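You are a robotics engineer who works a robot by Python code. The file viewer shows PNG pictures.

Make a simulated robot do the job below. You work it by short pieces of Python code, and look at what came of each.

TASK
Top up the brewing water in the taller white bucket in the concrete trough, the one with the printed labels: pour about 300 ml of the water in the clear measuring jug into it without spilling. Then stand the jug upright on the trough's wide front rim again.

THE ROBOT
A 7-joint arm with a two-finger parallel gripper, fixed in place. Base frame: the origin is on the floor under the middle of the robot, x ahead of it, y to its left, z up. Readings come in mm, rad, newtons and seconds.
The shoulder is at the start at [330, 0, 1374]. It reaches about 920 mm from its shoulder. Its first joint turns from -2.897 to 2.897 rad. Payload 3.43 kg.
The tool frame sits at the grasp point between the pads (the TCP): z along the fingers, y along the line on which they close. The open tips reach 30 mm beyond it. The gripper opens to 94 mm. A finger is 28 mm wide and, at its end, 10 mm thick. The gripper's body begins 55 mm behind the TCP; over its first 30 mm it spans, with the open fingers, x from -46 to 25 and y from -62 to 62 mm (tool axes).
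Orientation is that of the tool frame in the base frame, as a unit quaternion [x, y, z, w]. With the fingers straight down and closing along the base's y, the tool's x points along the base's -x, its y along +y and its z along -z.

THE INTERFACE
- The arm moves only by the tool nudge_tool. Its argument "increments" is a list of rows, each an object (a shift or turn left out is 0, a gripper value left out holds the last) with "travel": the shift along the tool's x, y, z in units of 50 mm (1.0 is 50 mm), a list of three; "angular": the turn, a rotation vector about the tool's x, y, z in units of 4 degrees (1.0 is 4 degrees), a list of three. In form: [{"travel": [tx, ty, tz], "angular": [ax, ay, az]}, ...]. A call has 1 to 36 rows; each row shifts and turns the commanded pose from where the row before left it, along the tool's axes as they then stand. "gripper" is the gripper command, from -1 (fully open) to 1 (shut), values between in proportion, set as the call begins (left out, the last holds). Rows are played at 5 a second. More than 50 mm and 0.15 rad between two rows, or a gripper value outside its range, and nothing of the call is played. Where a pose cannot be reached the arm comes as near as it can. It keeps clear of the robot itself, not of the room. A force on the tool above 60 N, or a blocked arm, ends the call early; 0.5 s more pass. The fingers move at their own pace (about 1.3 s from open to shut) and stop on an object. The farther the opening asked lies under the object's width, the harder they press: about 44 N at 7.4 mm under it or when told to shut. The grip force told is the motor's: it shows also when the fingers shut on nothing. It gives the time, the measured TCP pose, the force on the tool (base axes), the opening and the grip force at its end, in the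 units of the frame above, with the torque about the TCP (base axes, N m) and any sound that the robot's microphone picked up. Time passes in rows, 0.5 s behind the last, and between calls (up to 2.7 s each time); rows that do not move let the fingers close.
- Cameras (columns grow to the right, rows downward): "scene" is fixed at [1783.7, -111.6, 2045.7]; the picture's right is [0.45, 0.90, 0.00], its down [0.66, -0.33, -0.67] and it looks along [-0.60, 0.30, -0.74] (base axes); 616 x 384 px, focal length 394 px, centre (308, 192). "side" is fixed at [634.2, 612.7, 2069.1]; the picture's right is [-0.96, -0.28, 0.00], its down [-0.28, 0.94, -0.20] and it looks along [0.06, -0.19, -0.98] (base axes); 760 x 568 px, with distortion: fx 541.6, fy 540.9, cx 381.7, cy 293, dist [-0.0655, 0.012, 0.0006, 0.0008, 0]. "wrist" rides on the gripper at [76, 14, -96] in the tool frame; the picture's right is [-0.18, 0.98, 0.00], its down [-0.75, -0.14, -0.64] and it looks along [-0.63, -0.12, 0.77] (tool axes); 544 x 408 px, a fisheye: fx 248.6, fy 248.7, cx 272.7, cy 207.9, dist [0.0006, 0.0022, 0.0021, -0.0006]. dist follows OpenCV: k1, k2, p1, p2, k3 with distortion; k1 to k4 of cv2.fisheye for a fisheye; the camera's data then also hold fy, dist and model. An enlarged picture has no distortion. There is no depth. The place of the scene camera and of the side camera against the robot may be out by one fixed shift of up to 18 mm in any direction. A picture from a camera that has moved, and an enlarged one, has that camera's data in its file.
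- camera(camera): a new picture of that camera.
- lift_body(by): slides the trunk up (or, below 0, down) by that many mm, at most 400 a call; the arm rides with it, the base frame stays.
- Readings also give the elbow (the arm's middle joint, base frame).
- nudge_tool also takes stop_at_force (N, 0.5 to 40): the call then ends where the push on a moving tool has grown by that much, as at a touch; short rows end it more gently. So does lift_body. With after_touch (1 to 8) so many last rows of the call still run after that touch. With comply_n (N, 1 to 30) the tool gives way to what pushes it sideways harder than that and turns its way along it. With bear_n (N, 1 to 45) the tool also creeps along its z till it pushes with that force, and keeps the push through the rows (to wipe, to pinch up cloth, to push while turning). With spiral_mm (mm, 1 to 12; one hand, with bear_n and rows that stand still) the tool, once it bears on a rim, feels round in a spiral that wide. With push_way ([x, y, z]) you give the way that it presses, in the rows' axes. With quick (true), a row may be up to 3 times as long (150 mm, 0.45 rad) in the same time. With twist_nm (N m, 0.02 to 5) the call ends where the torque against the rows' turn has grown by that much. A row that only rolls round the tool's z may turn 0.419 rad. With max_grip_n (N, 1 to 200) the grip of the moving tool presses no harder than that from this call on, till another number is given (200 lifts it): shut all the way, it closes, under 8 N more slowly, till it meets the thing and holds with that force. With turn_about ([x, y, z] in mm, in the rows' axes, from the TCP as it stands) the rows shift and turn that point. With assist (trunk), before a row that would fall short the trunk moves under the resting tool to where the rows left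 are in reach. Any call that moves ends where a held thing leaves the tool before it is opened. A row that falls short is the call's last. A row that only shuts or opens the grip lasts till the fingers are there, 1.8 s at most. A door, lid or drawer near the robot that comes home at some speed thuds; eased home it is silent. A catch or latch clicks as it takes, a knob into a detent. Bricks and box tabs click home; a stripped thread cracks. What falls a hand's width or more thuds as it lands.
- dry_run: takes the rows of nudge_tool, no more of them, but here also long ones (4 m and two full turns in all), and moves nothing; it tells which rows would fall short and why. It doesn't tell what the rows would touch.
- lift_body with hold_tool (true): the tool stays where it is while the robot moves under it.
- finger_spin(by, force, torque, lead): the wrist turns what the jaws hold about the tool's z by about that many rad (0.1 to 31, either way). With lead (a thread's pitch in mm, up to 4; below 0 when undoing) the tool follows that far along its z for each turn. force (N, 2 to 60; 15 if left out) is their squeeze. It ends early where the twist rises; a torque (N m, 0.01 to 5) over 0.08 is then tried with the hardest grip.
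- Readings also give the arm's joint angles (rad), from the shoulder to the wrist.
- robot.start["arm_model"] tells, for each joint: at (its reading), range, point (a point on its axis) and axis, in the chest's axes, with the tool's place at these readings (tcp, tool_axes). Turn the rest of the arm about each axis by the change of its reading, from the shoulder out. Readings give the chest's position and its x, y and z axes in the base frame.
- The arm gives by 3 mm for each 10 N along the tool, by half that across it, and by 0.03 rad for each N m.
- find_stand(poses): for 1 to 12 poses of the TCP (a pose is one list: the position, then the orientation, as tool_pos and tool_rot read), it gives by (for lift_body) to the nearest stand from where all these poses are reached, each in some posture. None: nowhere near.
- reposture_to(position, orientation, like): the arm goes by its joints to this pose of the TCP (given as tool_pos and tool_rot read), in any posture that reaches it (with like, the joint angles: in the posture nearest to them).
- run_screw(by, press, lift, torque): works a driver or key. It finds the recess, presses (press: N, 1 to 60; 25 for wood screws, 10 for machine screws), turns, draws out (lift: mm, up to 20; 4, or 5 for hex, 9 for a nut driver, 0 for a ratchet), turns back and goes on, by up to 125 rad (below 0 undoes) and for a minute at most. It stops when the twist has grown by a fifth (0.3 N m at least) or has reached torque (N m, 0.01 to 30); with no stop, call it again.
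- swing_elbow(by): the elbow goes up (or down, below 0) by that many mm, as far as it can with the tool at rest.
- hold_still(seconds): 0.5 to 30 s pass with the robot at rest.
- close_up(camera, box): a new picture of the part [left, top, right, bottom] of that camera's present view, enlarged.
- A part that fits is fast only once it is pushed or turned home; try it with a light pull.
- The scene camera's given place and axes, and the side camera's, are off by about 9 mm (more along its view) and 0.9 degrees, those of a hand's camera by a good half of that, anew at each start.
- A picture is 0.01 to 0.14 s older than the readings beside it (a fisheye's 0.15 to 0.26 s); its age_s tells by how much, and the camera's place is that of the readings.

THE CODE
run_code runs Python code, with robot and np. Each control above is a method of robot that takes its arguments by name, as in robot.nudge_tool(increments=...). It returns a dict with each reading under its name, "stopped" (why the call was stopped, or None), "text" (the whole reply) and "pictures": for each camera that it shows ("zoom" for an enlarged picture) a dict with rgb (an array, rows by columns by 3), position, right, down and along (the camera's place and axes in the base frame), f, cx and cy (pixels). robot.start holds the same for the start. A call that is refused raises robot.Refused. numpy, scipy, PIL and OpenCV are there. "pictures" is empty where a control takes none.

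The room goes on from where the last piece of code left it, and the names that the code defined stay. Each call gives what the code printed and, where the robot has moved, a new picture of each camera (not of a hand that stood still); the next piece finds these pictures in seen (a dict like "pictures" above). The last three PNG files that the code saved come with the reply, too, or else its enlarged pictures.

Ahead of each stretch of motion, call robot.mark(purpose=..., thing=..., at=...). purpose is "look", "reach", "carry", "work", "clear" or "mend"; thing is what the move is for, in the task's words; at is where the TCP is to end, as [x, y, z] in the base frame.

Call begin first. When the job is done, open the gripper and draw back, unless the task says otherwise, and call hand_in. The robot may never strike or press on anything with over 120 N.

Request:
begin()

```text
The code runs in /workdir/runs/start0.
time: 0.0
tool_pos: [554.5, 348.7, 1295.9]
tool_rot: [0.0, 1.0, 0.0, 0.0]
ft_force: [-0.1, -0.6, -0.3]
torque: [-0.02, 0.03, -0.02]
finger_gap: 93.8
finger_force: 0.0
joint angles: [-0.045, 1.604, -1.183, 2.241, 1.847, -1.85, 2.334]
elbow: [697.8, 51.8, 1401.5]
trunk travel left (down, up): [-569.0, 41.0]
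chest position: [330.8, -0.4, 1373.9]
chest axes: [[1.0, 0.0004, -0.0002], [-0.0004, 1.0, -0.0001], [0.0002, 0.0001, 1.0]]
at 0 s; pictures: scene, wrist, side
```

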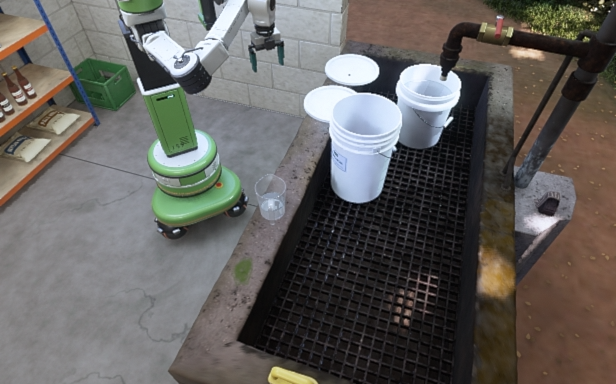

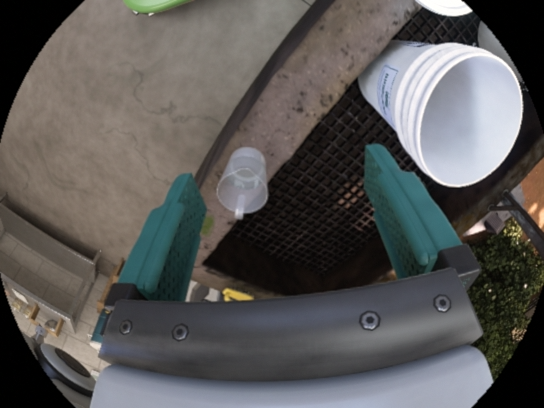

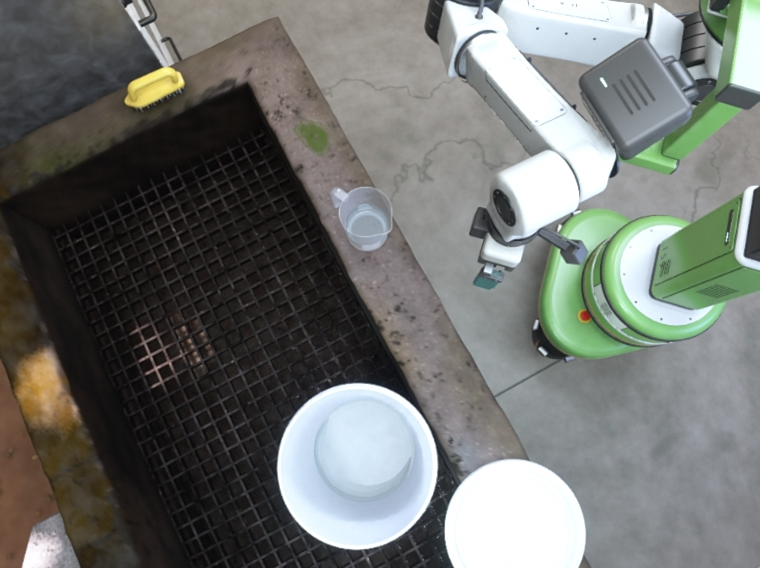

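```python
import numpy as np, cv2
from PIL import Image
S=robot.start
print(S.keys())
for k,v in S.items():
    if k not in('pictures','text'): print(k,v)
for k,p in S['pictures'].items():
    print(k,{a:b for a,b in p.items() if a!='rgb'})
Z={}
Z['scene_jug']=robot.close_up(camera='scene',box=[235,160,315,235])['pictures']['zoom']
Z['side_jug']=robot.close_up(camera='side',box=[315,165,415,265])['pictures']['zoom']
Z['wrist_jug']=robot.close_up(camera='wrist',box=[195,135,295,230])['pictures']['zoom']
for k,p in Z.items():
    print(k,p['rgb'].shape,{a:b for a,b in p.items() if a!='rgb'})
    Image.fromarray(p['rgb']).save(k+'.png')
```

```text
dict_keys(['stopped', 'text', 'time', 'tool_pos', 'tool_rot', 'ft_force', 'torque', 'finger_gap', 'finger_force', 'joint angles', 'elbow', 'trunk travel left (down, up)', 'chest position', 'chest axes', 'pictures', 'arm_model'])
stopped None
time 0.0
tool_pos [554.5, 348.7, 1295.9]
tool_rot [0.0, 1.0, 0.0, 0.0]
ft_force [-0.1, -0.6, -0.3]
torque [-0.02, 0.03, -0.02]
finger_gap 93.8
finger_force 0.0
joint angles [-0.045, 1.604, -1.183, 2.241, 1.847, -1.85, 2.334]
elbow [697.8, 51.8, 1401.5]
trunk travel left (down, up) [-569.0, 41.0]
chest position [330.8, -0.4, 1373.9]
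chest axes [[1.0, 0.0004, -0.0002], [-0.0004, 1.0, -0.0001], [0.0002, 0.0001, 1.0]]
arm_model {'at': [-0.04625, 1.60396, -1.18298, 2.24118, 1.84621, -1.85022, 2.33298], 'range': [[-2.86234, 2.86234], [-1.15192, 2.16421], [-2.56563, 2.56563], [0.03491, 2.56563], [-2.86234, 2.86234], [-2.00713, 2.00713], [-3.00197, 3.00197]], 'point': [[-0.3, -0.1, 100.3], [-0.3, -0.1, 0.3], [110.9, 5.0, 4.0], [368.1, 51.7, 26.9], [326.2, 147.8, 65.7], [224.5, 348.0, 127.3], [224.5, 347.9, 57.3]], 'axis': [[0.0002, 0.0001, -1.0], [0.0462, -0.9989, -0.0001], [0.9984, 0.0461, 0.0334], [-0.0134, -0.3793, 0.9252], [-0.6637, 0.6954, 0.2755], [0.7234, 0.6905, -0.0003], [0.0, -0.0005, -1.0]], 'slides': [False, False, False, False, False, False, False], 'tcp': [224.5, 347.9, -77.7], 'tool_axes': [[-1.0, 0.0, 0.0], [0.0, 1.0, -0.0005], [0.0, -0.0005, -1.0]]}
scene {'position': array([1783.7, -111.6, 2045.7]), 'right': array([0.4457, 0.8952, 0.    ]), 'down': array([ 0.6641, -0.3307, -0.6706]), 'along': array([-0.6003,  0.2989, -0.7418]), 'f': 394.2, 'cx': 308.0, 'cy': 192.0, 'age_s': 0.049}
wrist {'position': array([ 480. ,  360.7, 1391.5]), 'right': array([ 1.828e-01,  9.832e-01, -7.000e-04]), 'down': array([ 0.7529, -0.1395,  0.6431]), 'along': array([ 0.6322, -0.1181, -0.7657]), 'f': 248.6, 'cx': 272.7, 'cy': 207.9, 'fy': 248.7, 'dist': array([ 0.0006,  0.0022,  0.0021, -0.0006]), 'model': 'fisheye', 'age_s': 0.193}
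side {'position': array([ 634.2,  612.7, 2069.1]), 'right': array([-0.9594, -0.2822,  0.    ]), 'down': array([-0.2763,  0.9395, -0.2024]), 'along': array([ 0.0571, -0.1941, -0.9793]), 'f': 541.6, 'cx': 381.7, 'cy': 293.0, 'fy': 540.9, 'dist': array([-0.0655,  0.012 ,  0.0006,  0.0008,  0.    ]), 'model': 'radial', 'age_s': 0.036}
scene_jug (384, 616, 3) {'position': array([1783.7, -111.6, 2045.7]), 'right': array([0.4457, 0.8952, 0.    ]), 'down': array([ 0.6641, -0.3307, -0.6706]), 'along': array([-0.6003,  0.2989, -0.7418]), 'f': 2018.2, 'cx': 477.0, 'cy': 163.8, 'age_s': 0.049}
side_jug (568, 760, 3) {'position': array([ 634.2,  612.7, 2069.1]), 'right': array([-0.9594, -0.2822,  0.    ]), 'down': array([-0.2763,  0.9395, -0.2024]), 'along': array([ 0.0571, -0.1941, -0.9793]), 'f': 3053.6, 'cx': 474.8, 'cy': 726.5, 'age_s': 0.036}
wrist_jug (544, 544, 3) {'position': array([ 480. ,  360.7, 1391.5]), 'right': array([ 1.828e-01,  9.832e-01, -7.000e-04]), 'down': array([ 0.7529, -0.1395,  0.6431]), 'along': array([ 0.6322, -0.1181, -0.7657]), 'f': 1277.7, 'cx': 425.5, 'cy': 412.5, 'age_s': 0.193}
at 0 s; pictures: scene_jug.png, side_jug.png, wrist_jug.png
```

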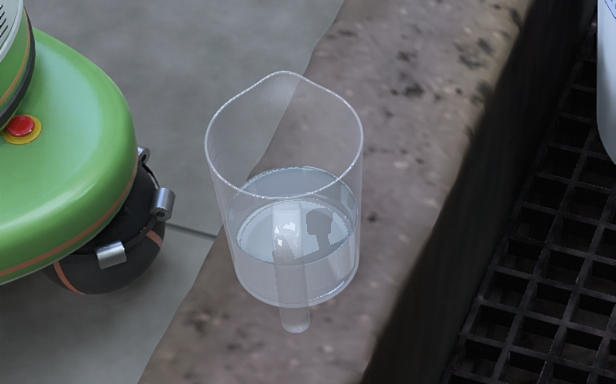

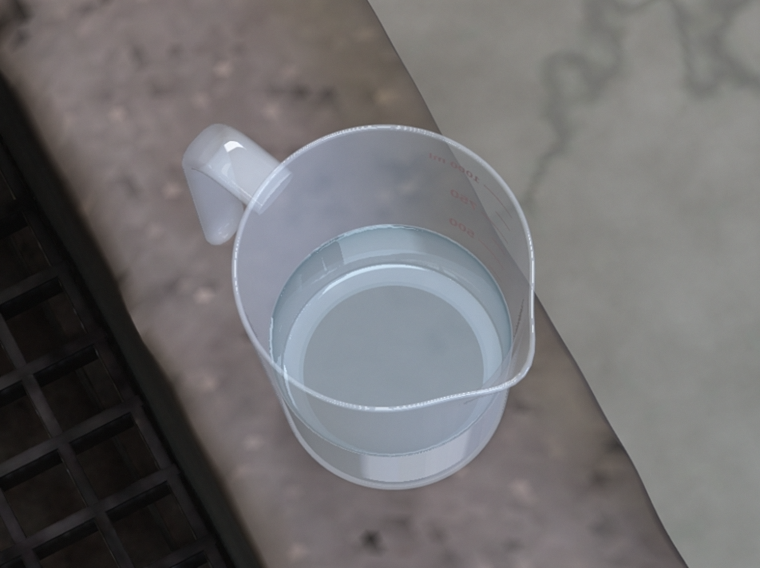

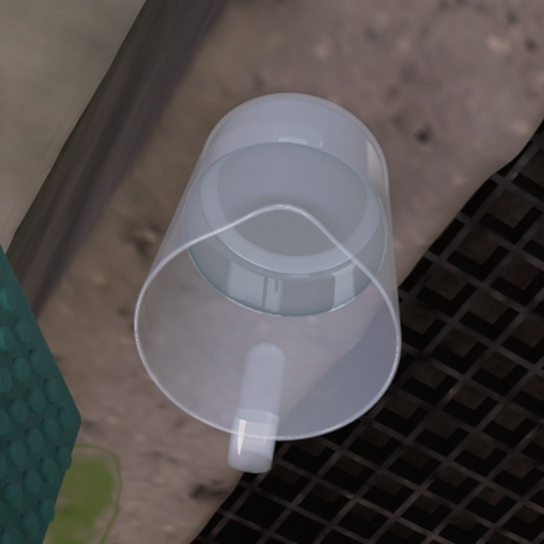

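```python
def ray(p,u,v):
    if 'model' in p and p['model']=='fisheye':
        K=np.array([[p['f'],0,p['cx']],[0,p['fy'],p['cy']],[0,0,1]])
        x,y=cv2.fisheye.undistortPoints(np.array([[[u,v]]],float),K,np.array(p['dist'],float))[0,0]
    elif 'model' in p and p['model']=='radial':
        K=np.array([[p['f'],0,p['cx']],[0,p['fy'],p['cy']],[0,0,1]])
        x,y=cv2.undistortPoints(np.array([[[u,v]]],float),K,np.array(p['dist'],float))[0,0]
    else:
        x,y=(u-p['cx'])/p['f'],(v-p['cy'])/p['f']
    d=x*p['right']+y*p['down']+p['along']
    return np.array(p['position'],float),d/np.linalg.norm(d)
def proj(p,P):
    P=np.atleast_2d(np.array(P,float))-p['position']
    c=np.stack([P@p['right'],P@p['down'],P@p['along']],1)
    if p.get('model')=='fisheye':
        K=np.array([[p['f'],0,p['cx']],[0,p['fy'],p['cy']],[0,0,1]])
        return cv2.fisheye.projectPoints(c[None],np.zeros(3),np.zeros(3),K,np.array(p['dist'],float))[0][0]
    if p.get('model')=='radial':
        K=np.array([[p['f'],0,p['cx']],[0,p['fy'],p['cy']],[0,0,1]])
        return cv2.projectPoints(c,np.zeros(3),np.zeros(3),K,np.array(p['dist'],float))[0][:,0]
    return np.stack([c[:,0]/c[:,2]*p['f']+p['cx'],c[:,1]/c[:,2]*p['f']+p['cy']],1)
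def tri(*obs):
    A=np.zeros((3,3));b=np.zeros(3);R=[]
    for p,u,v in obs:
        o,d=ray(p,u,v);M=np.eye(3)-np.outer(d,d);A+=M;b+=M@o;R.append((o,M))
    X=np.linalg.solve(A,b)
    return X,[round(float(np.linalg.norm(M@(X-o))),1) for o,M in R]
def onz(p,u,v,z):
    o,d=ray(p,u,v);return o+d*(z-o[2])/d[2]
np.set_printoptions(precision=3,suppress=True)
sc,sd,wr=Z['scene_jug'],Z['side_jug'],Z['wrist_jug']
print('spout',tri((sc,283,71),(sd,524,377),(wr,283,206)))
print('spout',tri((sd,524,377),(wr,283,206)),tri((sc,283,71),(sd,524,377)),tri((sc,283,71),(wr,283,206)))
print('handle bottom',tri((sc,296,330),(sd,219,240),(wr,266,347)))
Z['scene_b']=robot.close_up(camera='scene',box=[290,45,470,215])['pictures']['zoom']
Z['side_b']=robot.close_up(camera='side',box=[260,365,460,565])['pictures']['zoom']
Z['wrist_b']=robot.close_up(camera='wrist',box=[345,15,535,205])['pictures']['zoom']
for k in['scene_b','side_b','wrist_b']:
    Image.fromarray(Z[k]['rgb']).save(k+'.png')
```

```text
spout (array([728.73 , 249.491, 935.481]), [4.9, 7.6, 8.4])
spout (array([718.474, 260.598, 968.592]), [0.3, 0.3]) (array([722.113, 247.152, 925.834]), [0.6, 0.6]) (array([734.707, 248.714, 936.718]), [4.9, 4.9])
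handle bottom (array([880.778, 188.984, 818.811]), [5.8, 6.9, 8.7])
at 0 s; pictures: scene_b.png, side_b.png, wrist_b.png
```

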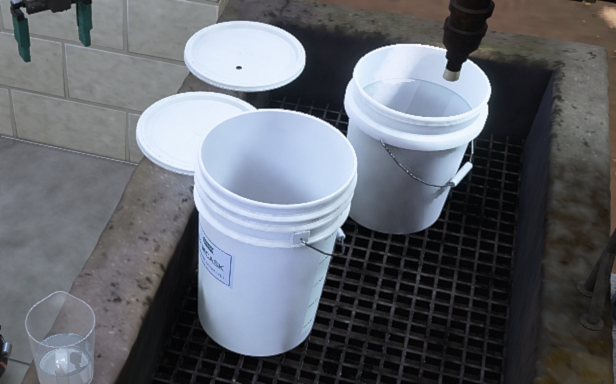

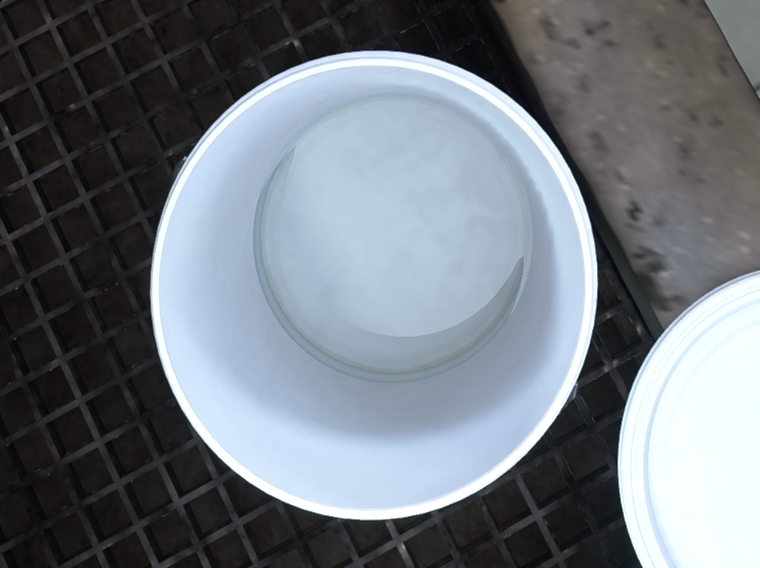

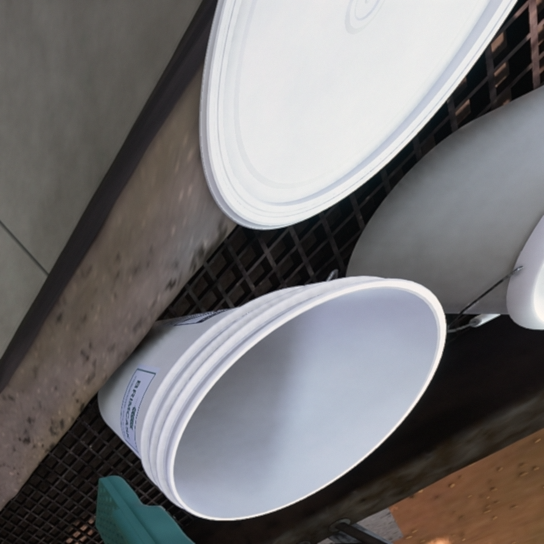

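```python
Z['scene_g']=robot.close_up(camera='scene',box=[225,10,310,85])['pictures']['zoom']
Z['side_g']=robot.close_up(camera='side',box=[445,190,585,300])['pictures']['zoom']
Z['side_jug2']=robot.close_up(camera='side',box=[325,180,400,255])['pictures']['zoom']
from scipy.spatial.transform import Rotation as Rot
def toolpts(pos,q,pts):
    return np.array(pos)+Rot.from_quat(q).apply(np.array(pts,float))
tp=toolpts(S['tool_pos'],S['tool_rot'],[[0,47,30],[0,-47,30],[0,0,0],[76,14,-96]])
for k in['scene_g','side_g']:
    im=Z[k]['rgb'].copy()
    for u,v in proj(Z[k],tp): cv2.circle(im,(int(u),int(v)),3,(255,0,0),-1)
    print(k,proj(Z[k],tp))
    Image.fromarray(im).resize((im.shape[1]*3//2,im.shape[0]*3//2),Image.LANCZOS).save(k+'.png')
im=Z['side_jug2']['rgb'];Image.fromarray(im).resize((im.shape[1]*3//2,im.shape[0]*3//2),Image.LANCZOS).save('sj2.png')
```

```text
scene_g [[386.553 297.814]
 [266.092 329.014]
 [323.974 275.289]
 [290.529  94.341]]
side_g [[155.706 467.89 ]
 [232.789 179.345]
 [212.982 293.453]
 [559.056 316.993]]
at 0 s; pictures: scene_g.png, side_g.png, sj2.png
```

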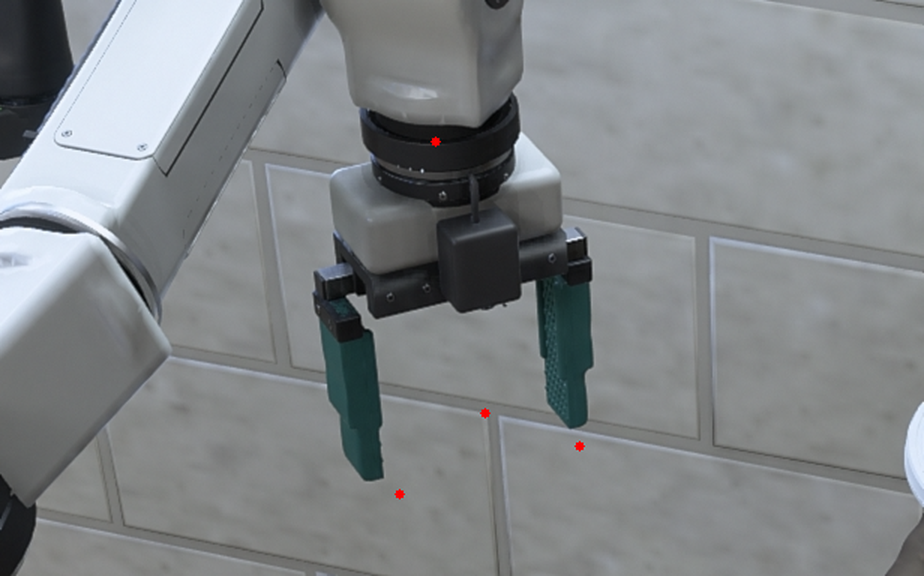

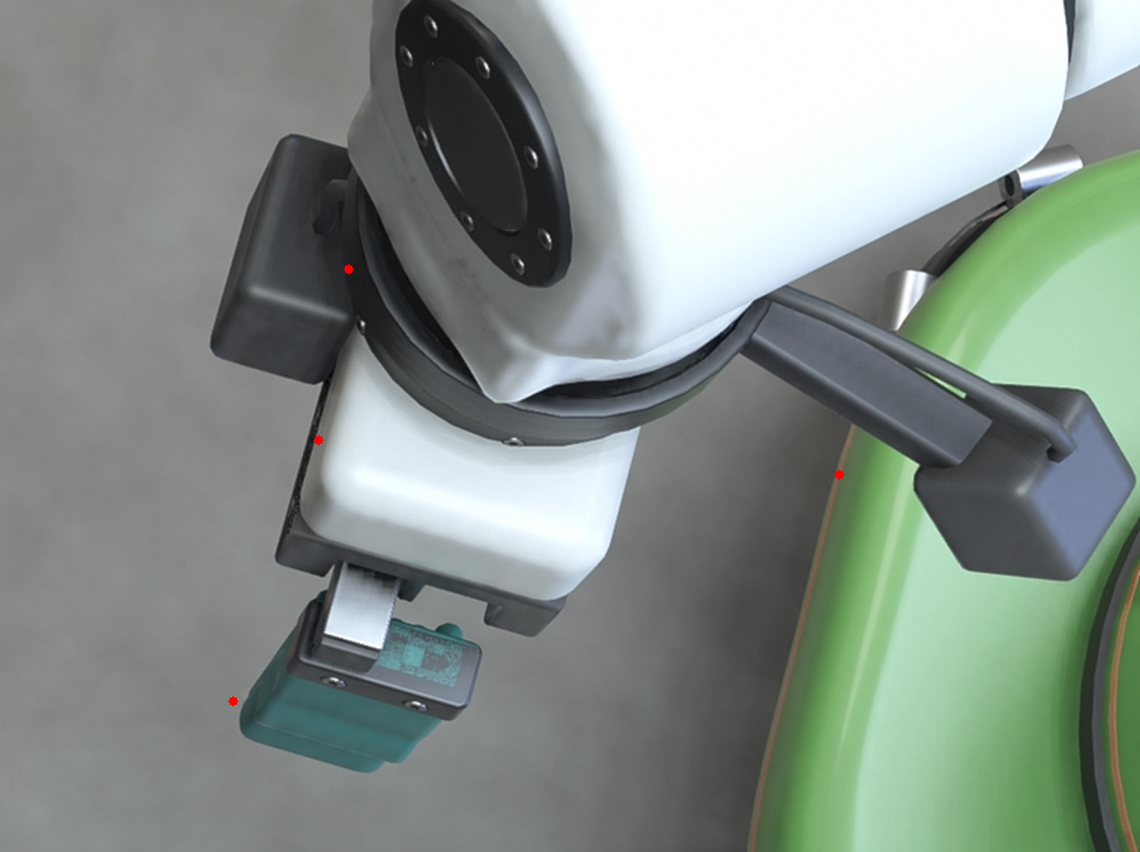

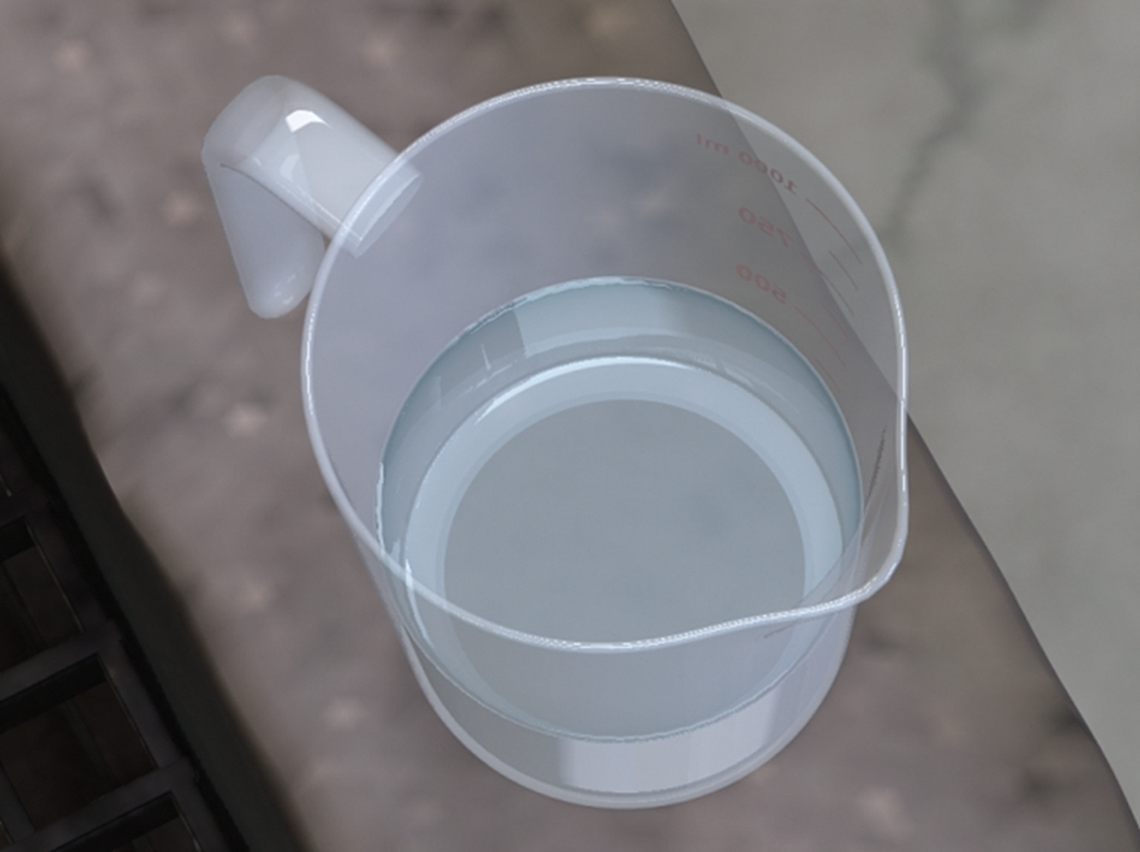

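```python
def show(p,name,box=None,s=2,pts=None,grid=0,gain=None):
    im=p['rgb']
    if box is None: box=[0,0,im.shape[1],im.shape[0]]
    l,t,r,b=box
    im=np.array(Image.fromarray(im[t:b,l:r]).resize((int((r-l)*s),int((b-t)*s)),Image.BICUBIC))
    if gain: im=np.clip((im.astype(float)-gain[0])*gain[1],0,255).astype(np.uint8)
    if grid:
        for x in range((l//grid+1)*grid,r,grid):
            X=int((x-l+.5)*s); cv2.line(im,(X,0),(X,8),(255,255,0),1); cv2.putText(im,str(x),(X-12,20),0,0.4,(255,255,0),1)
        for y in range((t//grid+1)*grid,b,grid):
            Y=int((y-t+.5)*s); cv2.line(im,(0,Y),(8,Y),(255,255,0),1); cv2.putText(im,str(y),(10,Y+4),0,0.4,(255,255,0),1)
    if pts is not None:
        for (P,c) in pts:
            for u,v in P:
                if np.isfinite(u) and abs(u)<1e4 and abs(v)<1e4: cv2.circle(im,(int((u-l+.5)*s),int((v-t+.5)*s)),1,c,-1)
    Image.fromarray(im).save(name+'.png')
show(sc,'a',[180,50,400,350],3.5,gain=(50,1.7))
show(wr,'b',[110,70,430,490],2.5,gain=(50,1.7))
```

```text
at 0 s; pictures: a.png, b.png
```

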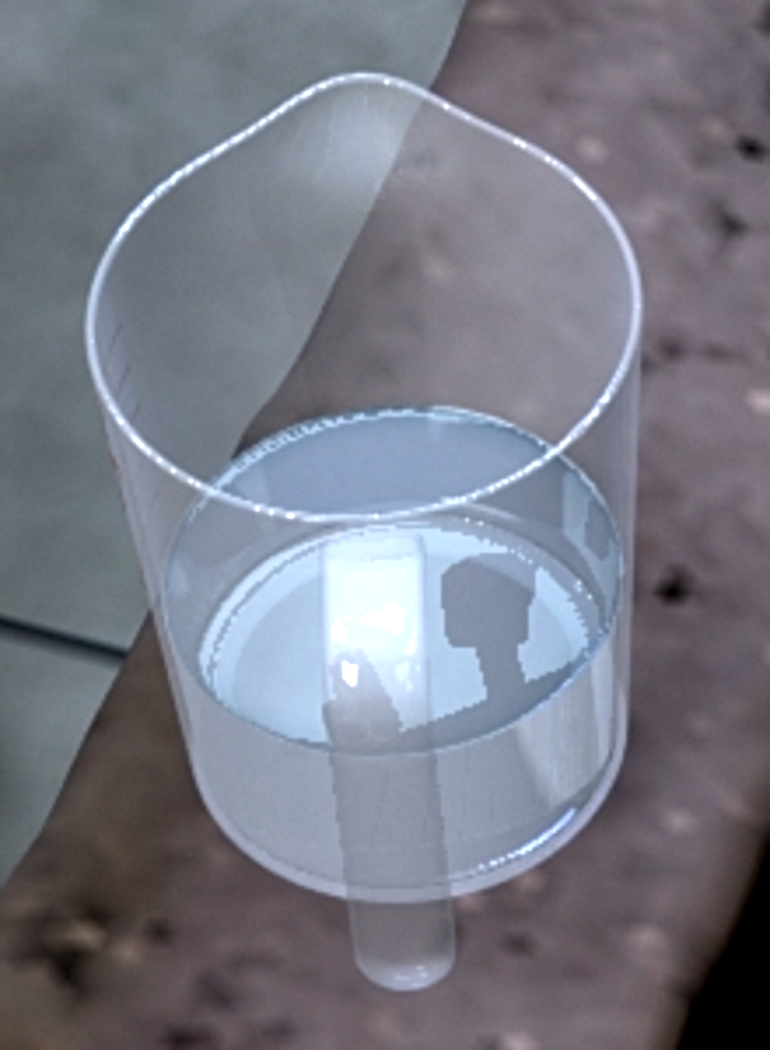

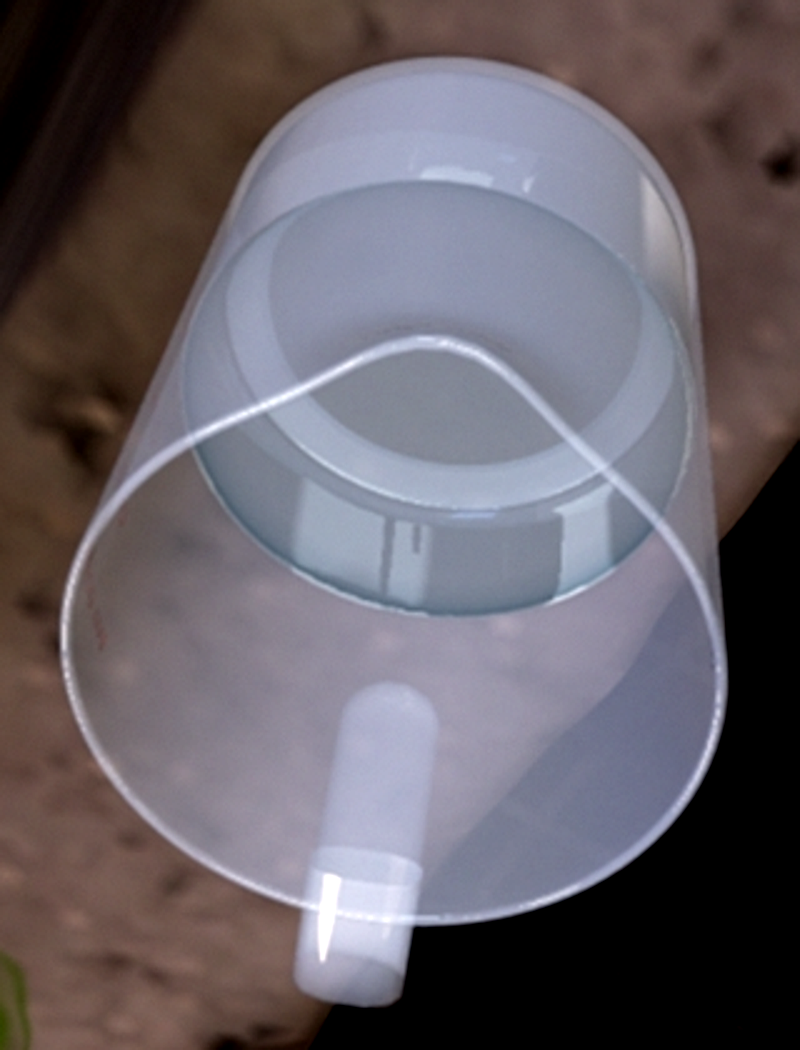

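```python
from scipy.optimize import least_squares
def cv(pts,l,t,s): return np.array([[l+(u+.5)/s-.5,t+(v+.5)/s-.5] for u,v in pts])
A=lambda p:cv(p,180,50,3.5); B=lambda p:cv(p,110,70,2.5); C=lambda p:cv(p,0,0,1.5)
sd2=Z['side_jug2']
circ=[ # name, cam, picture, pts
('rim','scene',sc,A([(90,330),(103,260),(135,215),(108,405),(150,453),(220,494),(320,517),(420,511),(500,487),(570,440),(620,375),(638,310),(628,250),(600,202)])),
('wat','scene',sc,A([(400,406),(300,425),(200,498),(163,600),(200,690),(280,738),(370,753),(480,738),(570,688),(622,590),(590,490),(500,425)])),
('base','scene',sc,A([(205,805),(260,865),(330,895),(470,893),(550,860),(610,795)])),
('rim','wrist',wr,B([(65,640),(80,560),(125,490),(80,725),(130,805),(220,873),(290,900),(450,920),(560,897),(650,838),(705,760),(722,680),(708,600),(665,528)])),
('wat','wrist',wr,B([(430,181),(320,200),(230,265),(186,370),(215,485),(300,572),(400,611),(480,615),(580,588),(670,505),(693,410),(660,305),(560,212)])),
('base','wrist',wr,B([(450,57),(360,72),(280,122),(240,180),(550,77),(630,130),(680,200)])),
('rim','side',sd2,C([(610,81),(500,99),(400,160),(340,231),(306,350),(320,470),(385,561),(480,620),(600,648),(720,101),(820,165),(880,250),(902,340)])),
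('wat','side',sd2,C([(620,278),(500,312),(410,398),(379,500),(620,741),(760,700),(862,520),(820,378),(740,308),(520,720)])),
('base','side',sd2,C([(630,807),(500,772),(430,700),(760,768),(830,682)])),
('brim','side',Z['side_b'],np.array([(380,63),(250,103),(180,190),(155,290),(180,400),(260,487),(370,514),(480,483),(560,400),(589,290),(560,175),(480,90)],float)),
('brim','scene',Z['scene_b'],np.array([(278,110),(225,122),(200,155),(222,190),(280,207),(335,192),(356,160),(335,126)],float)),
('brim','wrist',Z['wrist_b'],np.array([(390,283),(437,310),(430,370),(370,445),(290,500),(215,517),(175,490),(180,435),(230,370),(310,308)],float)),
]
pts=[('spout','scene',sc,A([(362,76)])[0]),('spout','wrist',wr,B([(433,341)])[0]),('spout','side',sd2,C([(888,577)])[0]),
('spot','scene',sc,A([(673,586)])[0]),('spot','wrist',wr,B([(780,165)])[0]),('spot','side',sd,np.array([372,540.])),
('hb','scene',sc,A([(405,960)])[0]),('hb','wrist',wr,B([(390,715)])[0]),('hb','side',sd2,C([(278,290)])[0])]
def corr(p,c):
    q=dict(p);R=Rot.from_rotvec(c[3:6]).as_matrix()
    q['position']=p['position']+c[:3]
    for k in('right','down','along'): q[k]=R@p[k]
    return q
def circres(p,uv,c,z,R):
    out=[]
    for u,v in uv:
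        X=onz(p,u,v,z); d=X[:2]-c; Y=np.r_[c+d/np.linalg.norm(d)*R,z]
        t=np.r_[-d[1],d[0],0]/np.linalg.norm(d)
        a,b=proj(p,[Y,Y+t]); tt=(b-a)/np.linalg.norm(b-a)
        out.append((u-a[0])*tt[1]-(v-a[1])*tt[0])
    return np.array(out)
known=[('scene',Z['scene_g'],toolpts(S['tool_pos'],S['tool_rot'],[0,51,30]),C([(573,422)])[0],3),
('scene',Z['scene_g'],toolpts(S['tool_pos'],S['tool_rot'],[0,-51,30]),C([(370,474)])[0],3),
('side',Z['side_g'],toolpts(S['tool_pos'],S['tool_rot'],[76,14,-96]),C([(1000,500)])[0],30),
('side',Z['side_g'],toolpts(S['tool_pos'],S['tool_rot'],[0,57,25]),C([(310,745)])[0],12)]
def unpack(x):
    return dict(c=x[0:2],zb=x[2],zr=x[3],zw=x[4],Rb=x[5],Rr=x[6],Rw=x[7],bc=x[8:10],bz=x[10],bR=x[11],spout=x[12:15],spot=x[15:18],hb=x[18:21],
      scene=x[21:27],side=x[27:33],wrist=x[33:39],sh=x[39:42])
def res(x):
    u=unpack(x);r=[]
    for n,cam,p,uv in circ:
        q=corr(p,u[cam])
        c,z,R={'rim':(u['c'],u['zr'],u['Rr']),'wat':(u['c'],u['zw'],u['Rw']),'base':(u['c'],u['zb'],u['Rb']),'brim':(u['bc'],u['bz'],u['bR'])}[n]
        r+=list(circres(q,uv,c,z,R)/(2.5 if n=='brim' else 1.))
    for n,cam,p,uv in pts:
        r+=list((proj(corr(p,u[cam]),u[n])[0]-uv)/(4 if n=='hb' else 1.5))
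    for cam,p,P,uv,s in known: r+=list((proj(corr(p,u[cam]),P)[0]-uv)/s)
    r.append((u['spot'][2]-u['zb'])/2)
    for cam in('scene','side'):
        r+=list((u[cam][:3]-u['sh'])/6)+list(u[cam][3:]/0.01)
    r+=list(u['wrist'][:3]/3)+list(u['wrist'][3:]/0.006)+list(u['sh']/9)
    return np.array(r)
x0=np.r_[790,220,790,940,840,48,57,52,780,590,1100,145,728,249,935,780,300,790,880,189,818,np.zeros(21)]
f=least_squares(res,x0,x_scale=np.r_[np.ones(21),([1,1,1,.001,.001,.001]*3),1,1,1]);U=unpack(f.x)
print(f.cost,len(f.fun));
sg=unpack(np.sqrt(np.diag(np.linalg.inv(f.jac.T@f.jac))))
for k in U: print(k,U[k],sg[k])
print(np.round(f.fun,1))
```

```text
44.64038735648682 172
c [808.533 222.136] [2.52  2.033]
zb 782.3995854666168 4.128783617787074
zr 926.9056111282509 3.1526636787252653
zw 837.3703291061252 3.7405737587379986
Rb 50.0782196020215 0.40011954430817115
Rr 59.18274244249794 0.33389301158991846
Rw 51.33322616053332 0.29657960685671775
bc [664.87  741.386] [2.756 3.016]
bz 1001.1665654974666 3.161948637079057
bR 148.2854226932044 1.0319070659335916
spout [742.228 248.127 926.108] [2.376 1.91  3.274]
spot [796.484 294.584 782.55 ] [2.522 2.056 4.216]
hb [896.406 188.297 817.843] [3.081 2.657 4.869]
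scene [ 7.353  4.891  4.815 -0.003 -0.007 -0.001] [7.146 6.018 6.625 0.003 0.003 0.004]
side [10.482  0.539  4.275  0.003 -0.007  0.005] [2.911 2.938 4.938 0.002 0.002 0.004]
wrist [ 0.275 -1.189 -3.128 -0.005 -0.003 -0.004] [2.171 1.869 1.994 0.002 0.003 0.004]
sh [7.296 2.221 3.719] [5.197 4.787 5.852]
[ 0.4 -0.3  0.4 -0.5 -0.1  0.1  0.  -0.  -0.5  0.   0.4  0.4  0.5  0.5
 -0.5 -0.5  0.3 -0.2 -0.9  0.3  1.   0.2 -0.9 -0.6  0.8  0.4 -0.   0.2
  0.5  0.5 -0.6 -0.7  0.3  0.3  0.1 -1.  -1.7 -0.9  0.4  0.5 -0.2  0.7
  0.6  0.1 -0.5 -0.4 -0.1  0.4  1.2  0.9  0.8 -0.  -0.2 -0.  -0.2 -0.4
 -0.  -0.2 -1.3  0.1  0.2 -0.  -0.5 -0.4 -0.3 -0.7  0.7  0.3  1.1 -0.4
  0.5 -3.2 -0.6  2.3  0.2 -0.1 -0.2 -0.4  0.4 -1.   0.8  0.5  0.8  0.3
 -1.3 -0.4 -0.5 -0.7  1.1  0.8 -0.4 -0.6 -0.7  2.  -0.1 -0.1  0.7 -0.1
 -0.8 -1.1  0.5  0.3 -0.2 -0.4 -0.2 -0.9 -0.3  0.4 -0.4 -0.8 -0.4  1.
  0.2 -1.  -0.3 -0.   0.6  1.6  1.   0.4  0.3  0.3  2.   1.  -1.1  0.1
  2.1 -0.7  0.1 -1.2 -0.   0.6  0.5  0.5  0.7  0.   0.6  0.3  1.1 -0.2
  0.5 -0.7 -1.1  0.4  0.4  0.1 -1.5 -0.1 -0.1  0.8  0.1  0.   0.4  0.2
 -0.3 -0.7 -0.1  0.5 -0.3  0.1  0.3 -0.7  0.5  0.1 -0.4 -1.  -0.9 -0.5
 -0.6  0.8  0.2  0.4]
at 0 s; pictures: none, as the robot has not moved
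```

```python
cs,cd,cd2,cw=corr(sc,U['scene']),corr(sd,U['side']),corr(sd2,U['side']),corr(wr,U['wrist'])
jc=U['c'];s_=U['spout'][:2]-jc;Ls=np.linalg.norm(s_);s_/=Ls
print('spout dir',np.degrees(np.arctan2(s_[1],s_[0])),Ls, 'handle dir',np.degrees(np.arctan2(*(U['hb'][:2]-jc)[::-1])),np.linalg.norm(U['hb'][:2]-jc))
def rz(X): d=X[:2]-jc; return np.array([-d@s_, d@np.array([s_[1],-s_[0]]),X[2]-U['zb']])
# in-plane rays
for n,p,uv in [('w outer',cw,B([(350,1003)])[0]),('w attach',cw,B([(365,850)])[0]),('w bottom',cw,B([(392,683)])[0]),('s attach',cs,A([(372,535)])[0]),('s bottom',cs,A([(405,990)])[0])]:
    print(n,[rz(onz(p,*uv,U['zb']+h)) for h in(20,40,120,135)])
for uv in [(420,180),(355,255),(205,150),(275,75),(235,105),(278,318),(248,300),(310,290),(325,240),(225,165)]:
    print(uv,[rz(onz(cd2,*C([uv])[0],U['zb']+h)) for h in(30,120,135)])
# scale marks on the cone
def oncone(p,uv):
    from scipy.optimize import brentq
    o,d=ray(p,*uv)
    g=lambda z:np.linalg.norm((o+d*(z-o[2])/d[2])[:2]-jc)-(50+(z-U['zb'])*(59.5-50)/144.5)
    zs=np.arange(U['zb'],U['zr'],1.);v=np.array([g(z) for z in zs]);i=np.where(v[:-1]*v[1:]<0)[0]
    return [round(brentq(g,zs[k],zs[k+1])-U['zb'],1) for k in i]
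for n,uv in[('1000',(807,199)),('1000',(858,263)),('750',(820,272)),('500',(797,307)),('500',(843,365)),('900',(830,252))]: print(n,oncone(cd2,C([uv])[0]))
sdf=corr(S['pictures']['side'],U['side'])
for uv in[(280,17),(392,205),(455,325),(525,455),(250,82),(325,215),(395,360),(455,470)]: print(uv,onz(sdf,*uv,U['zb']))
print('lid',onz(sdf,515,528,U['zb']+10),onz(sdf,445,528,U['zb']+10))
```

```text
spout dir 158.59515335670167 71.21667147792482 handle dir -21.061384274839885 94.16348636653281
w outer [array([200.038,  -2.381,  20.   ]), array([181.068,  -2.024,  40.   ]), array([105.189,  -0.593, 120.   ]), array([ 90.961,  -0.324, 135.   ])]
w attach [array([149.312,  -3.727,  20.   ]), array([132.073,  -3.324,  40.   ]), array([ 63.119,  -1.709, 120.   ]), array([ 50.19 ,  -1.406, 135.   ])]
w bottom [array([97.976, -2.675, 20.   ]), array([82.49 , -2.308, 40.   ]), array([ 20.545,  -0.837, 120.   ]), array([  8.93 ,  -0.561, 135.   ])]
s attach [array([-43.562,  -5.876,  20.   ]), array([-26.283,  -4.942,  40.   ]), array([ 42.834,  -1.205, 120.   ]), array([ 55.794,  -0.505, 135.   ])]
s bottom [array([89.162, -2.152, 20.   ]), array([104.314,  -1.278,  40.   ]), array([164.924,   2.22 , 120.   ]), array([176.289,   2.876, 135.   ])]
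(420, 180) [array([ 87.169, -38.31 ,  30.   ]), array([ 59.872, -13.855, 120.   ]), array([ 55.323,  -9.779, 135.   ])]
(355, 255) [array([ 87.502, -16.054,  30.   ]), array([ 60.181,   6.813, 120.   ]), array([ 55.628,  10.624, 135.   ])]
(205, 150) [array([128.728, -14.786,  30.   ]), array([ 98.465,   7.99 , 120.   ]), array([ 93.421,  11.786, 135.   ])]
(275, 75) [array([127.632, -37.801,  30.   ]), array([ 97.447, -13.382, 120.   ]), array([ 92.416,  -9.312, 135.   ])]
(235, 105) [array([130.151, -26.962,  30.   ]), array([ 99.786,  -3.317, 120.   ]), array([ 94.725,   0.624, 135.   ])]
(278, 318) [array([91.632,  5.555, 30.   ]), array([ 64.016,  26.879, 120.   ]), array([ 59.414,  30.433, 135.   ])]
(248, 300) [array([99.402,  6.36 , 30.   ]), array([ 71.232,  27.627, 120.   ]), array([ 66.537,  31.171, 135.   ])]
(310, 290) [array([90.181, -3.74 , 30.   ]), array([ 62.669,  18.248, 120.   ]), array([ 58.084,  21.913, 135.   ])]
(325, 240) [array([ 94.85 , -14.722,  30.   ]), array([ 67.005,   8.049, 120.   ]), array([ 62.364,  11.845, 135.   ])]
(225, 165) [array([123.066, -14.776,  30.   ]), array([ 93.207,   8.   , 120.   ]), array([ 88.23 ,  11.796, 135.   ])]
1000 [np.float64(123.5)]
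1000 [np.float64(122.3)]
750 [np.float64(96.6)]
500 [np.float64(69.5)]
500 [np.float64(68.5)]
900 [np.float64(110.5)]
(280, 17) [1227.311 -310.52   782.4  ]
(392, 205) [770.153 136.892 782.4  ]
(455, 325) [538.474 386.742 782.4  ]
(525, 455) [303.362 633.491 782.4  ]
(250, 82) [1236.955  -93.812  782.4  ]
(325, 215) [924.278 210.198 782.4  ]
(395, 360) [653.051 508.489 782.4  ]
(455, 470) [449.874 711.306 782.4  ]
lid [288.274 794.59  792.4  ] [439.259 838.655 792.4  ]
at 0 s; pictures: none, as the robot has not moved
```

```python
from scipy.spatial.transform import Slerp
AM=S['arm_model']
def fk(q,chest=np.array([330.8,-0.4,1373.9])):
    R=np.eye(3);t=np.zeros(3);P=[]
    for i in range(7):
        a=np.array(AM['axis'][i]);p=np.array(AM['point'][i]);P.append(R@p+t+chest)
        Ri=Rot.from_rotvec(a/np.linalg.norm(a)*(q[i]-AM['at'][i])).as_matrix()
        t=R@(p-Ri@p)+t;R=R@Ri
    return R@np.array(AM['tcp'])+t+chest,R@np.array(AM['tool_axes']).T,P
def side_R(head,pitch):
    h,p=np.radians([head,pitch]);f=np.array([np.cos(h),np.sin(h),0]);up=np.array([0,0,1.])
    z=np.cos(p)*f-np.sin(p)*up;x=np.sin(p)*f+np.cos(p)*up
    return Rot.from_matrix(np.stack([x,np.cross(z,x),z],1))
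def rows_from(p0,R0,poses):
    rows=[]
    for p,R in poses:
        rows.append({'travel':(R0.inv().apply(np.array(p)-p0)/50).tolist(),'angular':((R0.inv()*R).as_rotvec()/np.radians(4)).tolist()})
        p0,R0=np.array(p),R
    return rows
def rowmax(rows): return max(np.linalg.norm(r['travel'])*50 for r in rows),max(np.linalg.norm(r['angular'])*np.radians(4) for r in rows)
def ease(t): return t*t*(3-2*t)
def bez(P,t):
    P=[np.array(p,float) for p in P]
    while len(P)>1: P=[a+(b-a)*t for a,b in zip(P[:-1],P[1:])]
    return P[0]
hd=-s_;hd3=np.r_[hd,0];f3=np.array([-hd[1],hd[0],0]);head=np.degrees(np.arctan2(f3[1],f3[0]));print(head)
Rg=side_R(head,10);G=np.r_[jc,U['zb']+80]+93*hd3-10*f3
pre=G-85*Rg.apply([0,0,1]);print(G,pre)
p0=np.array(S['tool_pos']);R0=Rot.from_quat(S['tool_rot'])
print(np.degrees((R0.inv()*Rg).magnitude()))
sl=Slerp([0,1],Rot.concatenate([R0,Rg]))
N=28
path=[(bez([p0,[700,230,1250],pre-110*f3+[0,0,60],pre],ease(i/N)),sl(min(1,ease(min(1,i/N*1.08))))) for i in range(1,N+1)]
rows=rows_from(p0,R0,path);print(rowmax(rows))
print(robot.dry_run(increments=rows)['text'])
# pour poses
lip_t=Rg.inv().apply(np.r_[jc+71*s_,U['zr']]-G)
def pourpose(lip,hdg,th):
    Rz=Rot.from_euler('z',hdg-head,degrees=True);ff=Rz.apply(f3)
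    R=Rot.from_rotvec(-ff*np.radians(th))*Rz*Rg
    return np.array(lip)-R.apply(lip_t),R
PP=[(G,Rg)]+[pourpose(np.r_[U['bc'],U['bz']+dz],68,th) for th,dz in[(0,175),(50,100),(85,35)]]
for p,R in PP: print(p,R.apply([1,0,0]))
print(robot.find_stand(poses=[list(p)+list(R.as_quat()) for p,R in PP])['text'])
```

```text
68.59515335670166
[891.469 178.885 862.4  ] [860.919 100.951 877.16 ]
128.85418925192036
(np.float64(39.885996043486486), np.float64(0.1298861636751242))
every row is in reach
[891.469 178.885 862.4  ] [0.063 0.162 0.985]
[ 813.182  670.679 1111.661] [0.065 0.161 0.985]
[ 804.681  674.114 1185.334] [-0.634  0.444  0.633]
[ 733.958  702.688 1193.92 ] [-0.845  0.529  0.086]
by: -200.0
at 0 s; pictures: scene, wrist, side
```

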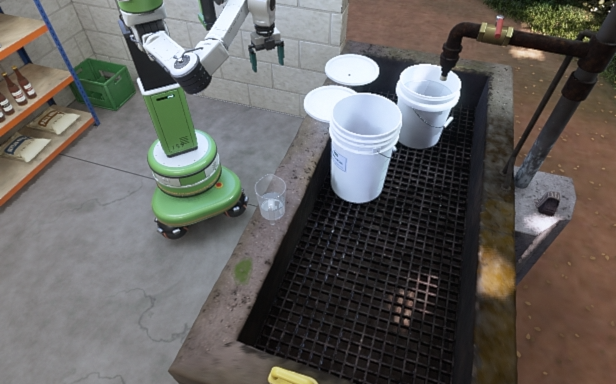

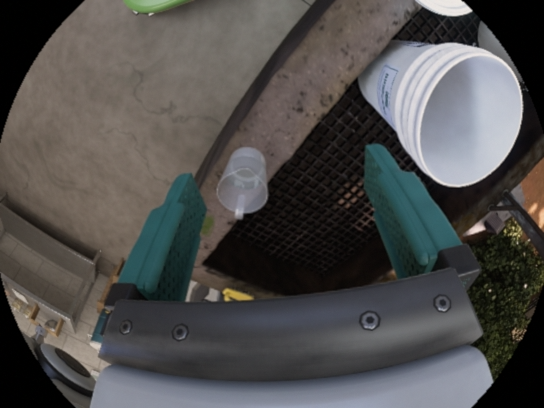

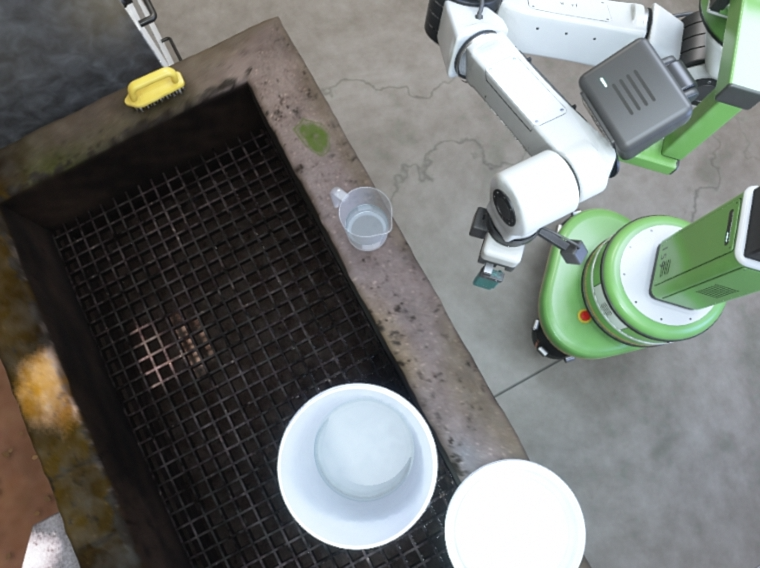

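```python
rng=np.array(AM['range'])
def ik(q,p,R,chest,it=40):
    q=np.array(q,float)
    for _ in range(it):
        t,Rm,P=fk(q,chest);e=np.r_[(p-t)/300,(R*Rot.from_matrix(Rm).inv()).as_rotvec()]
        if np.linalg.norm(e)<1e-4: break
        J=np.zeros((6,7))
        for i in range(7):
            d=q.copy();d[i]+=1e-4;t2,R2,_=fk(d,chest)
            J[:,i]=np.r_[(t2-t)/300,Rot.from_matrix(R2@Rm.T).as_rotvec()]/1e-4
        m=np.minimum(q-rng[:,0],rng[:,1]-q);W=np.diag(np.clip(m/0.4,0.02,1))
        q=np.clip(q+W@J.T@np.linalg.solve(J@W@J.T+1e-4*np.eye(6),e),rng[:,0],rng[:,1])
    return q,np.linalg.norm(e),P
def interp(a,b,n):
    sl=Slerp([0,1],Rot.concatenate([a[1],b[1]]));return [(a[0]+(b[0]-a[0])*i/n,sl(i/n)) for i in range(1,n+1)]
for dz in(0,-200):
    ch=np.array([330.8,-0.4,1373.9+dz]);q=np.array(S['joint angles'])
    st=p0+[0,0,dz]
    pa=[(bez([st,[700,230,1250+dz],pre-110*f3+[0,0,60],pre],ease(i/N)),sl(min(1,ease(min(1,i/N*1.08))))) for i in range(1,N+1)]
    full=pa+interp((pre,Rg),(G,Rg),4)+interp((G,Rg),(G+[0,0,260],Rg),8)+interp((G+[0,0,260],Rg),PP[1],12)+interp(PP[1],PP[2],8)+interp(PP[2],PP[3],8)
    print('dz',dz)
    for i,(p,R) in enumerate(full):
        q,e,P=ik(q,p,R,ch)
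        if i%4==3: print(i,np.round(p),np.round(q,2),round(e,3),np.round(P[3]),np.round(P[5]))
    if dz==0:
        sub=full[3::4];print(robot.dry_run(increments=rows_from(p0,R0,sub))['text'])
```

```text
dz 0
3 [ 578.  328. 1286.] [ 0.07  1.51 -1.15  2.29  1.8  -1.82  2.35] 0.0 [ 703.    9. 1368.] [ 589.  310. 1490.]
7 [ 638.  268. 1241.] [ 0.38  1.24 -1.16  2.37  1.64 -1.73  2.31] 0.0 [ 674. -100. 1268.] [ 667.  202. 1433.]
11 [ 711.  183. 1149.] [ 0.8   0.85 -1.26  2.29  1.48 -1.61  2.08] 0.0 [ 556. -180. 1137.] [ 742.   55. 1307.]
15 [ 779.  108. 1034.] [ 1.07  0.55 -1.29  1.95  1.48 -1.47  1.82] 0.0 [ 460. -162. 1064.] [ 782.  -67. 1141.]
19 [828.  76. 939.] [ 1.04  0.44 -1.18  1.55  1.61 -1.27  1.67] 0.0 [ 447. -132. 1045.] [ 788. -115. 1001.]
23 [854.  87. 889.] [ 0.91  0.42 -1.08  1.31  1.75 -1.11  1.59] 0.0 [ 459. -112. 1042.] [ 784. -102.  928.]
27 [861. 101. 877.] [ 0.84  0.43 -1.05  1.24  1.8  -1.06  1.55] 0.0 [ 470. -106. 1045.] [787. -87. 913.]
31 [891. 179. 862.] [ 0.51  0.52 -0.95  1.02  1.94 -0.9   1.44] 0.0 [ 523.  -73. 1063.] [818.  -9. 898.]
35 [891. 179. 992.] [ 0.79  0.51 -1.18  1.57  1.63 -0.84  2.  ] 0.0 [ 491. -114. 1057.] [ 818.   -9. 1028.]
39 [ 891.  179. 1122.] [ 0.83  0.62 -1.19  1.87  1.45 -0.85  2.43] 0.0 [ 510. -144. 1081.] [ 818.   -9. 1158.]
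43 [ 865.  343. 1119.] [ 0.46  0.58 -1.21  1.83  0.99 -0.63  2.78] 0.0 [ 540.  -64. 1072.] [ 791.  155. 1154.]
47 [ 839.  507. 1115.] [-0.17  0.58 -0.86  1.55  0.62 -0.53  2.99] 0.0 [ 548.   65. 1078.] [ 764.  319. 1151.]
51 [ 813.  671. 1112.] [-0.76  0.81 -0.46  0.97  0.47 -0.33  3.  ] 0.0 [ 530.  213. 1143.] [ 738.  484. 1147.]
55 [ 809.  672. 1148.] [-0.74  0.82 -0.55  1.01  0.1  -0.33  3.  ] 0.0 [ 532.  212. 1143.] [ 719.  491. 1181.]
59 [ 805.  674. 1185.] [-0.68  0.85 -0.71  1.02 -0.21 -0.34  2.99] 0.0 [ 547.  206. 1151.] [ 704.  497. 1208.]
63 [ 769.  688. 1190.] [-0.73  0.83 -0.72  1.01 -0.53 -0.34  2.99] 0.0 [ 533.  212. 1144.] [ 663.  514. 1203.]
67 [ 734.  703. 1194.] [-0.75  0.83 -0.77  0.99 -0.8  -0.37  2.98] 0.0 [ 527.  216. 1143.] [ 625.  529. 1197.]
every row is in reach
dz -200
3 [ 578.  328. 1088.] [ 0.07  1.52 -1.15  2.29  1.8  -1.82  2.35] 0.0 [ 703.    9. 1170.] [ 589.  310. 1292.]
7 [ 638.  268. 1062.] [ 0.36  1.28 -1.11  2.36  1.7  -1.74  2.32] 0.0 [ 679.  -97. 1083.] [ 667.  202. 1253.]
11 [ 711.  183. 1018.] [ 0.71  0.96 -1.09  2.31  1.63 -1.65  2.21] 0.0 [ 590. -181.  976.] [ 742.   55. 1175.]
15 [779. 108. 965.] [ 0.94  0.7  -1.06  2.13  1.61 -1.54  2.12] 0.0 [ 507. -186.  903.] [ 782.  -67. 1072.]
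19 [828.  76. 918.] [ 1.    0.53 -1.02  1.96  1.58 -1.37  2.14] 0.0 [ 467. -155.  864.] [ 788. -115.  980.]
23 [854.  87. 888.] [ 0.98  0.42 -1.01  1.9   1.52 -1.21  2.21] 0.0 [ 450. -123.  843.] [ 784. -102.  926.]
27 [861. 101. 877.] [ 0.95  0.4  -1.01  1.87  1.5  -1.16  2.21] 0.0 [ 452. -115.  841.] [787. -87. 913.]
31 [891. 179. 862.] [ 0.74  0.47 -1.03  1.75  1.44 -0.95  2.23] 0.0 [ 489. -101.  852.] [818.  -9. 898.]
35 [891. 179. 992.] [ 0.7   0.62 -0.99  1.96  1.35 -0.99  2.6 ] 0.0 [ 528. -127.  884.] [ 818.   -9. 1028.]
39 [ 891.  179. 1122.] [ 0.63  0.84 -0.87  2.05  1.35 -1.03  2.9 ] 0.0 [ 585. -149.  946.] [ 818.   -9. 1158.]
43 [ 865.  343. 1119.] [ 0.01  0.7  -0.55  2.01  0.87 -1.15  3.  ] 0.0 [594.  17. 910.] [ 791.  155. 1154.]
47 [ 839.  507. 1115.] [-0.53  0.76 -0.29  1.74  0.53 -1.07  3.  ] 0.0 [567. 151. 929.] [ 764.  319. 1151.]
51 [ 813.  671. 1112.] [-0.89  0.98 -0.15  1.22  0.32 -0.8   3.  ] 0.0 [533. 258. 997.] [ 738.  483. 1147.]
55 [ 809.  672. 1148.] [-0.7   1.05 -0.56  1.24  0.24 -0.75  2.99] 0.0 [ 575.  232. 1016.] [ 719.  491. 1181.]
59 [ 805.  674. 1185.] [-0.56  1.17 -0.91  1.24  0.16 -0.7   2.95] 0.0 [ 613.  211. 1052.] [ 704.  497. 1208.]
63 [ 769.  688. 1190.] [-0.54  1.21 -1.07  1.27  0.01 -0.72  2.92] 0.0 [ 616.  211. 1061.] [ 663.  514. 1203.]
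67 [ 734.  703. 1194.] [-0.54  1.27 -1.23  1.28 -0.12 -0.74  2.88] 0.0 [ 620.  214. 1078.] [ 625.  529. 1197.]
at 0 s; pictures: scene, wrist, side
```

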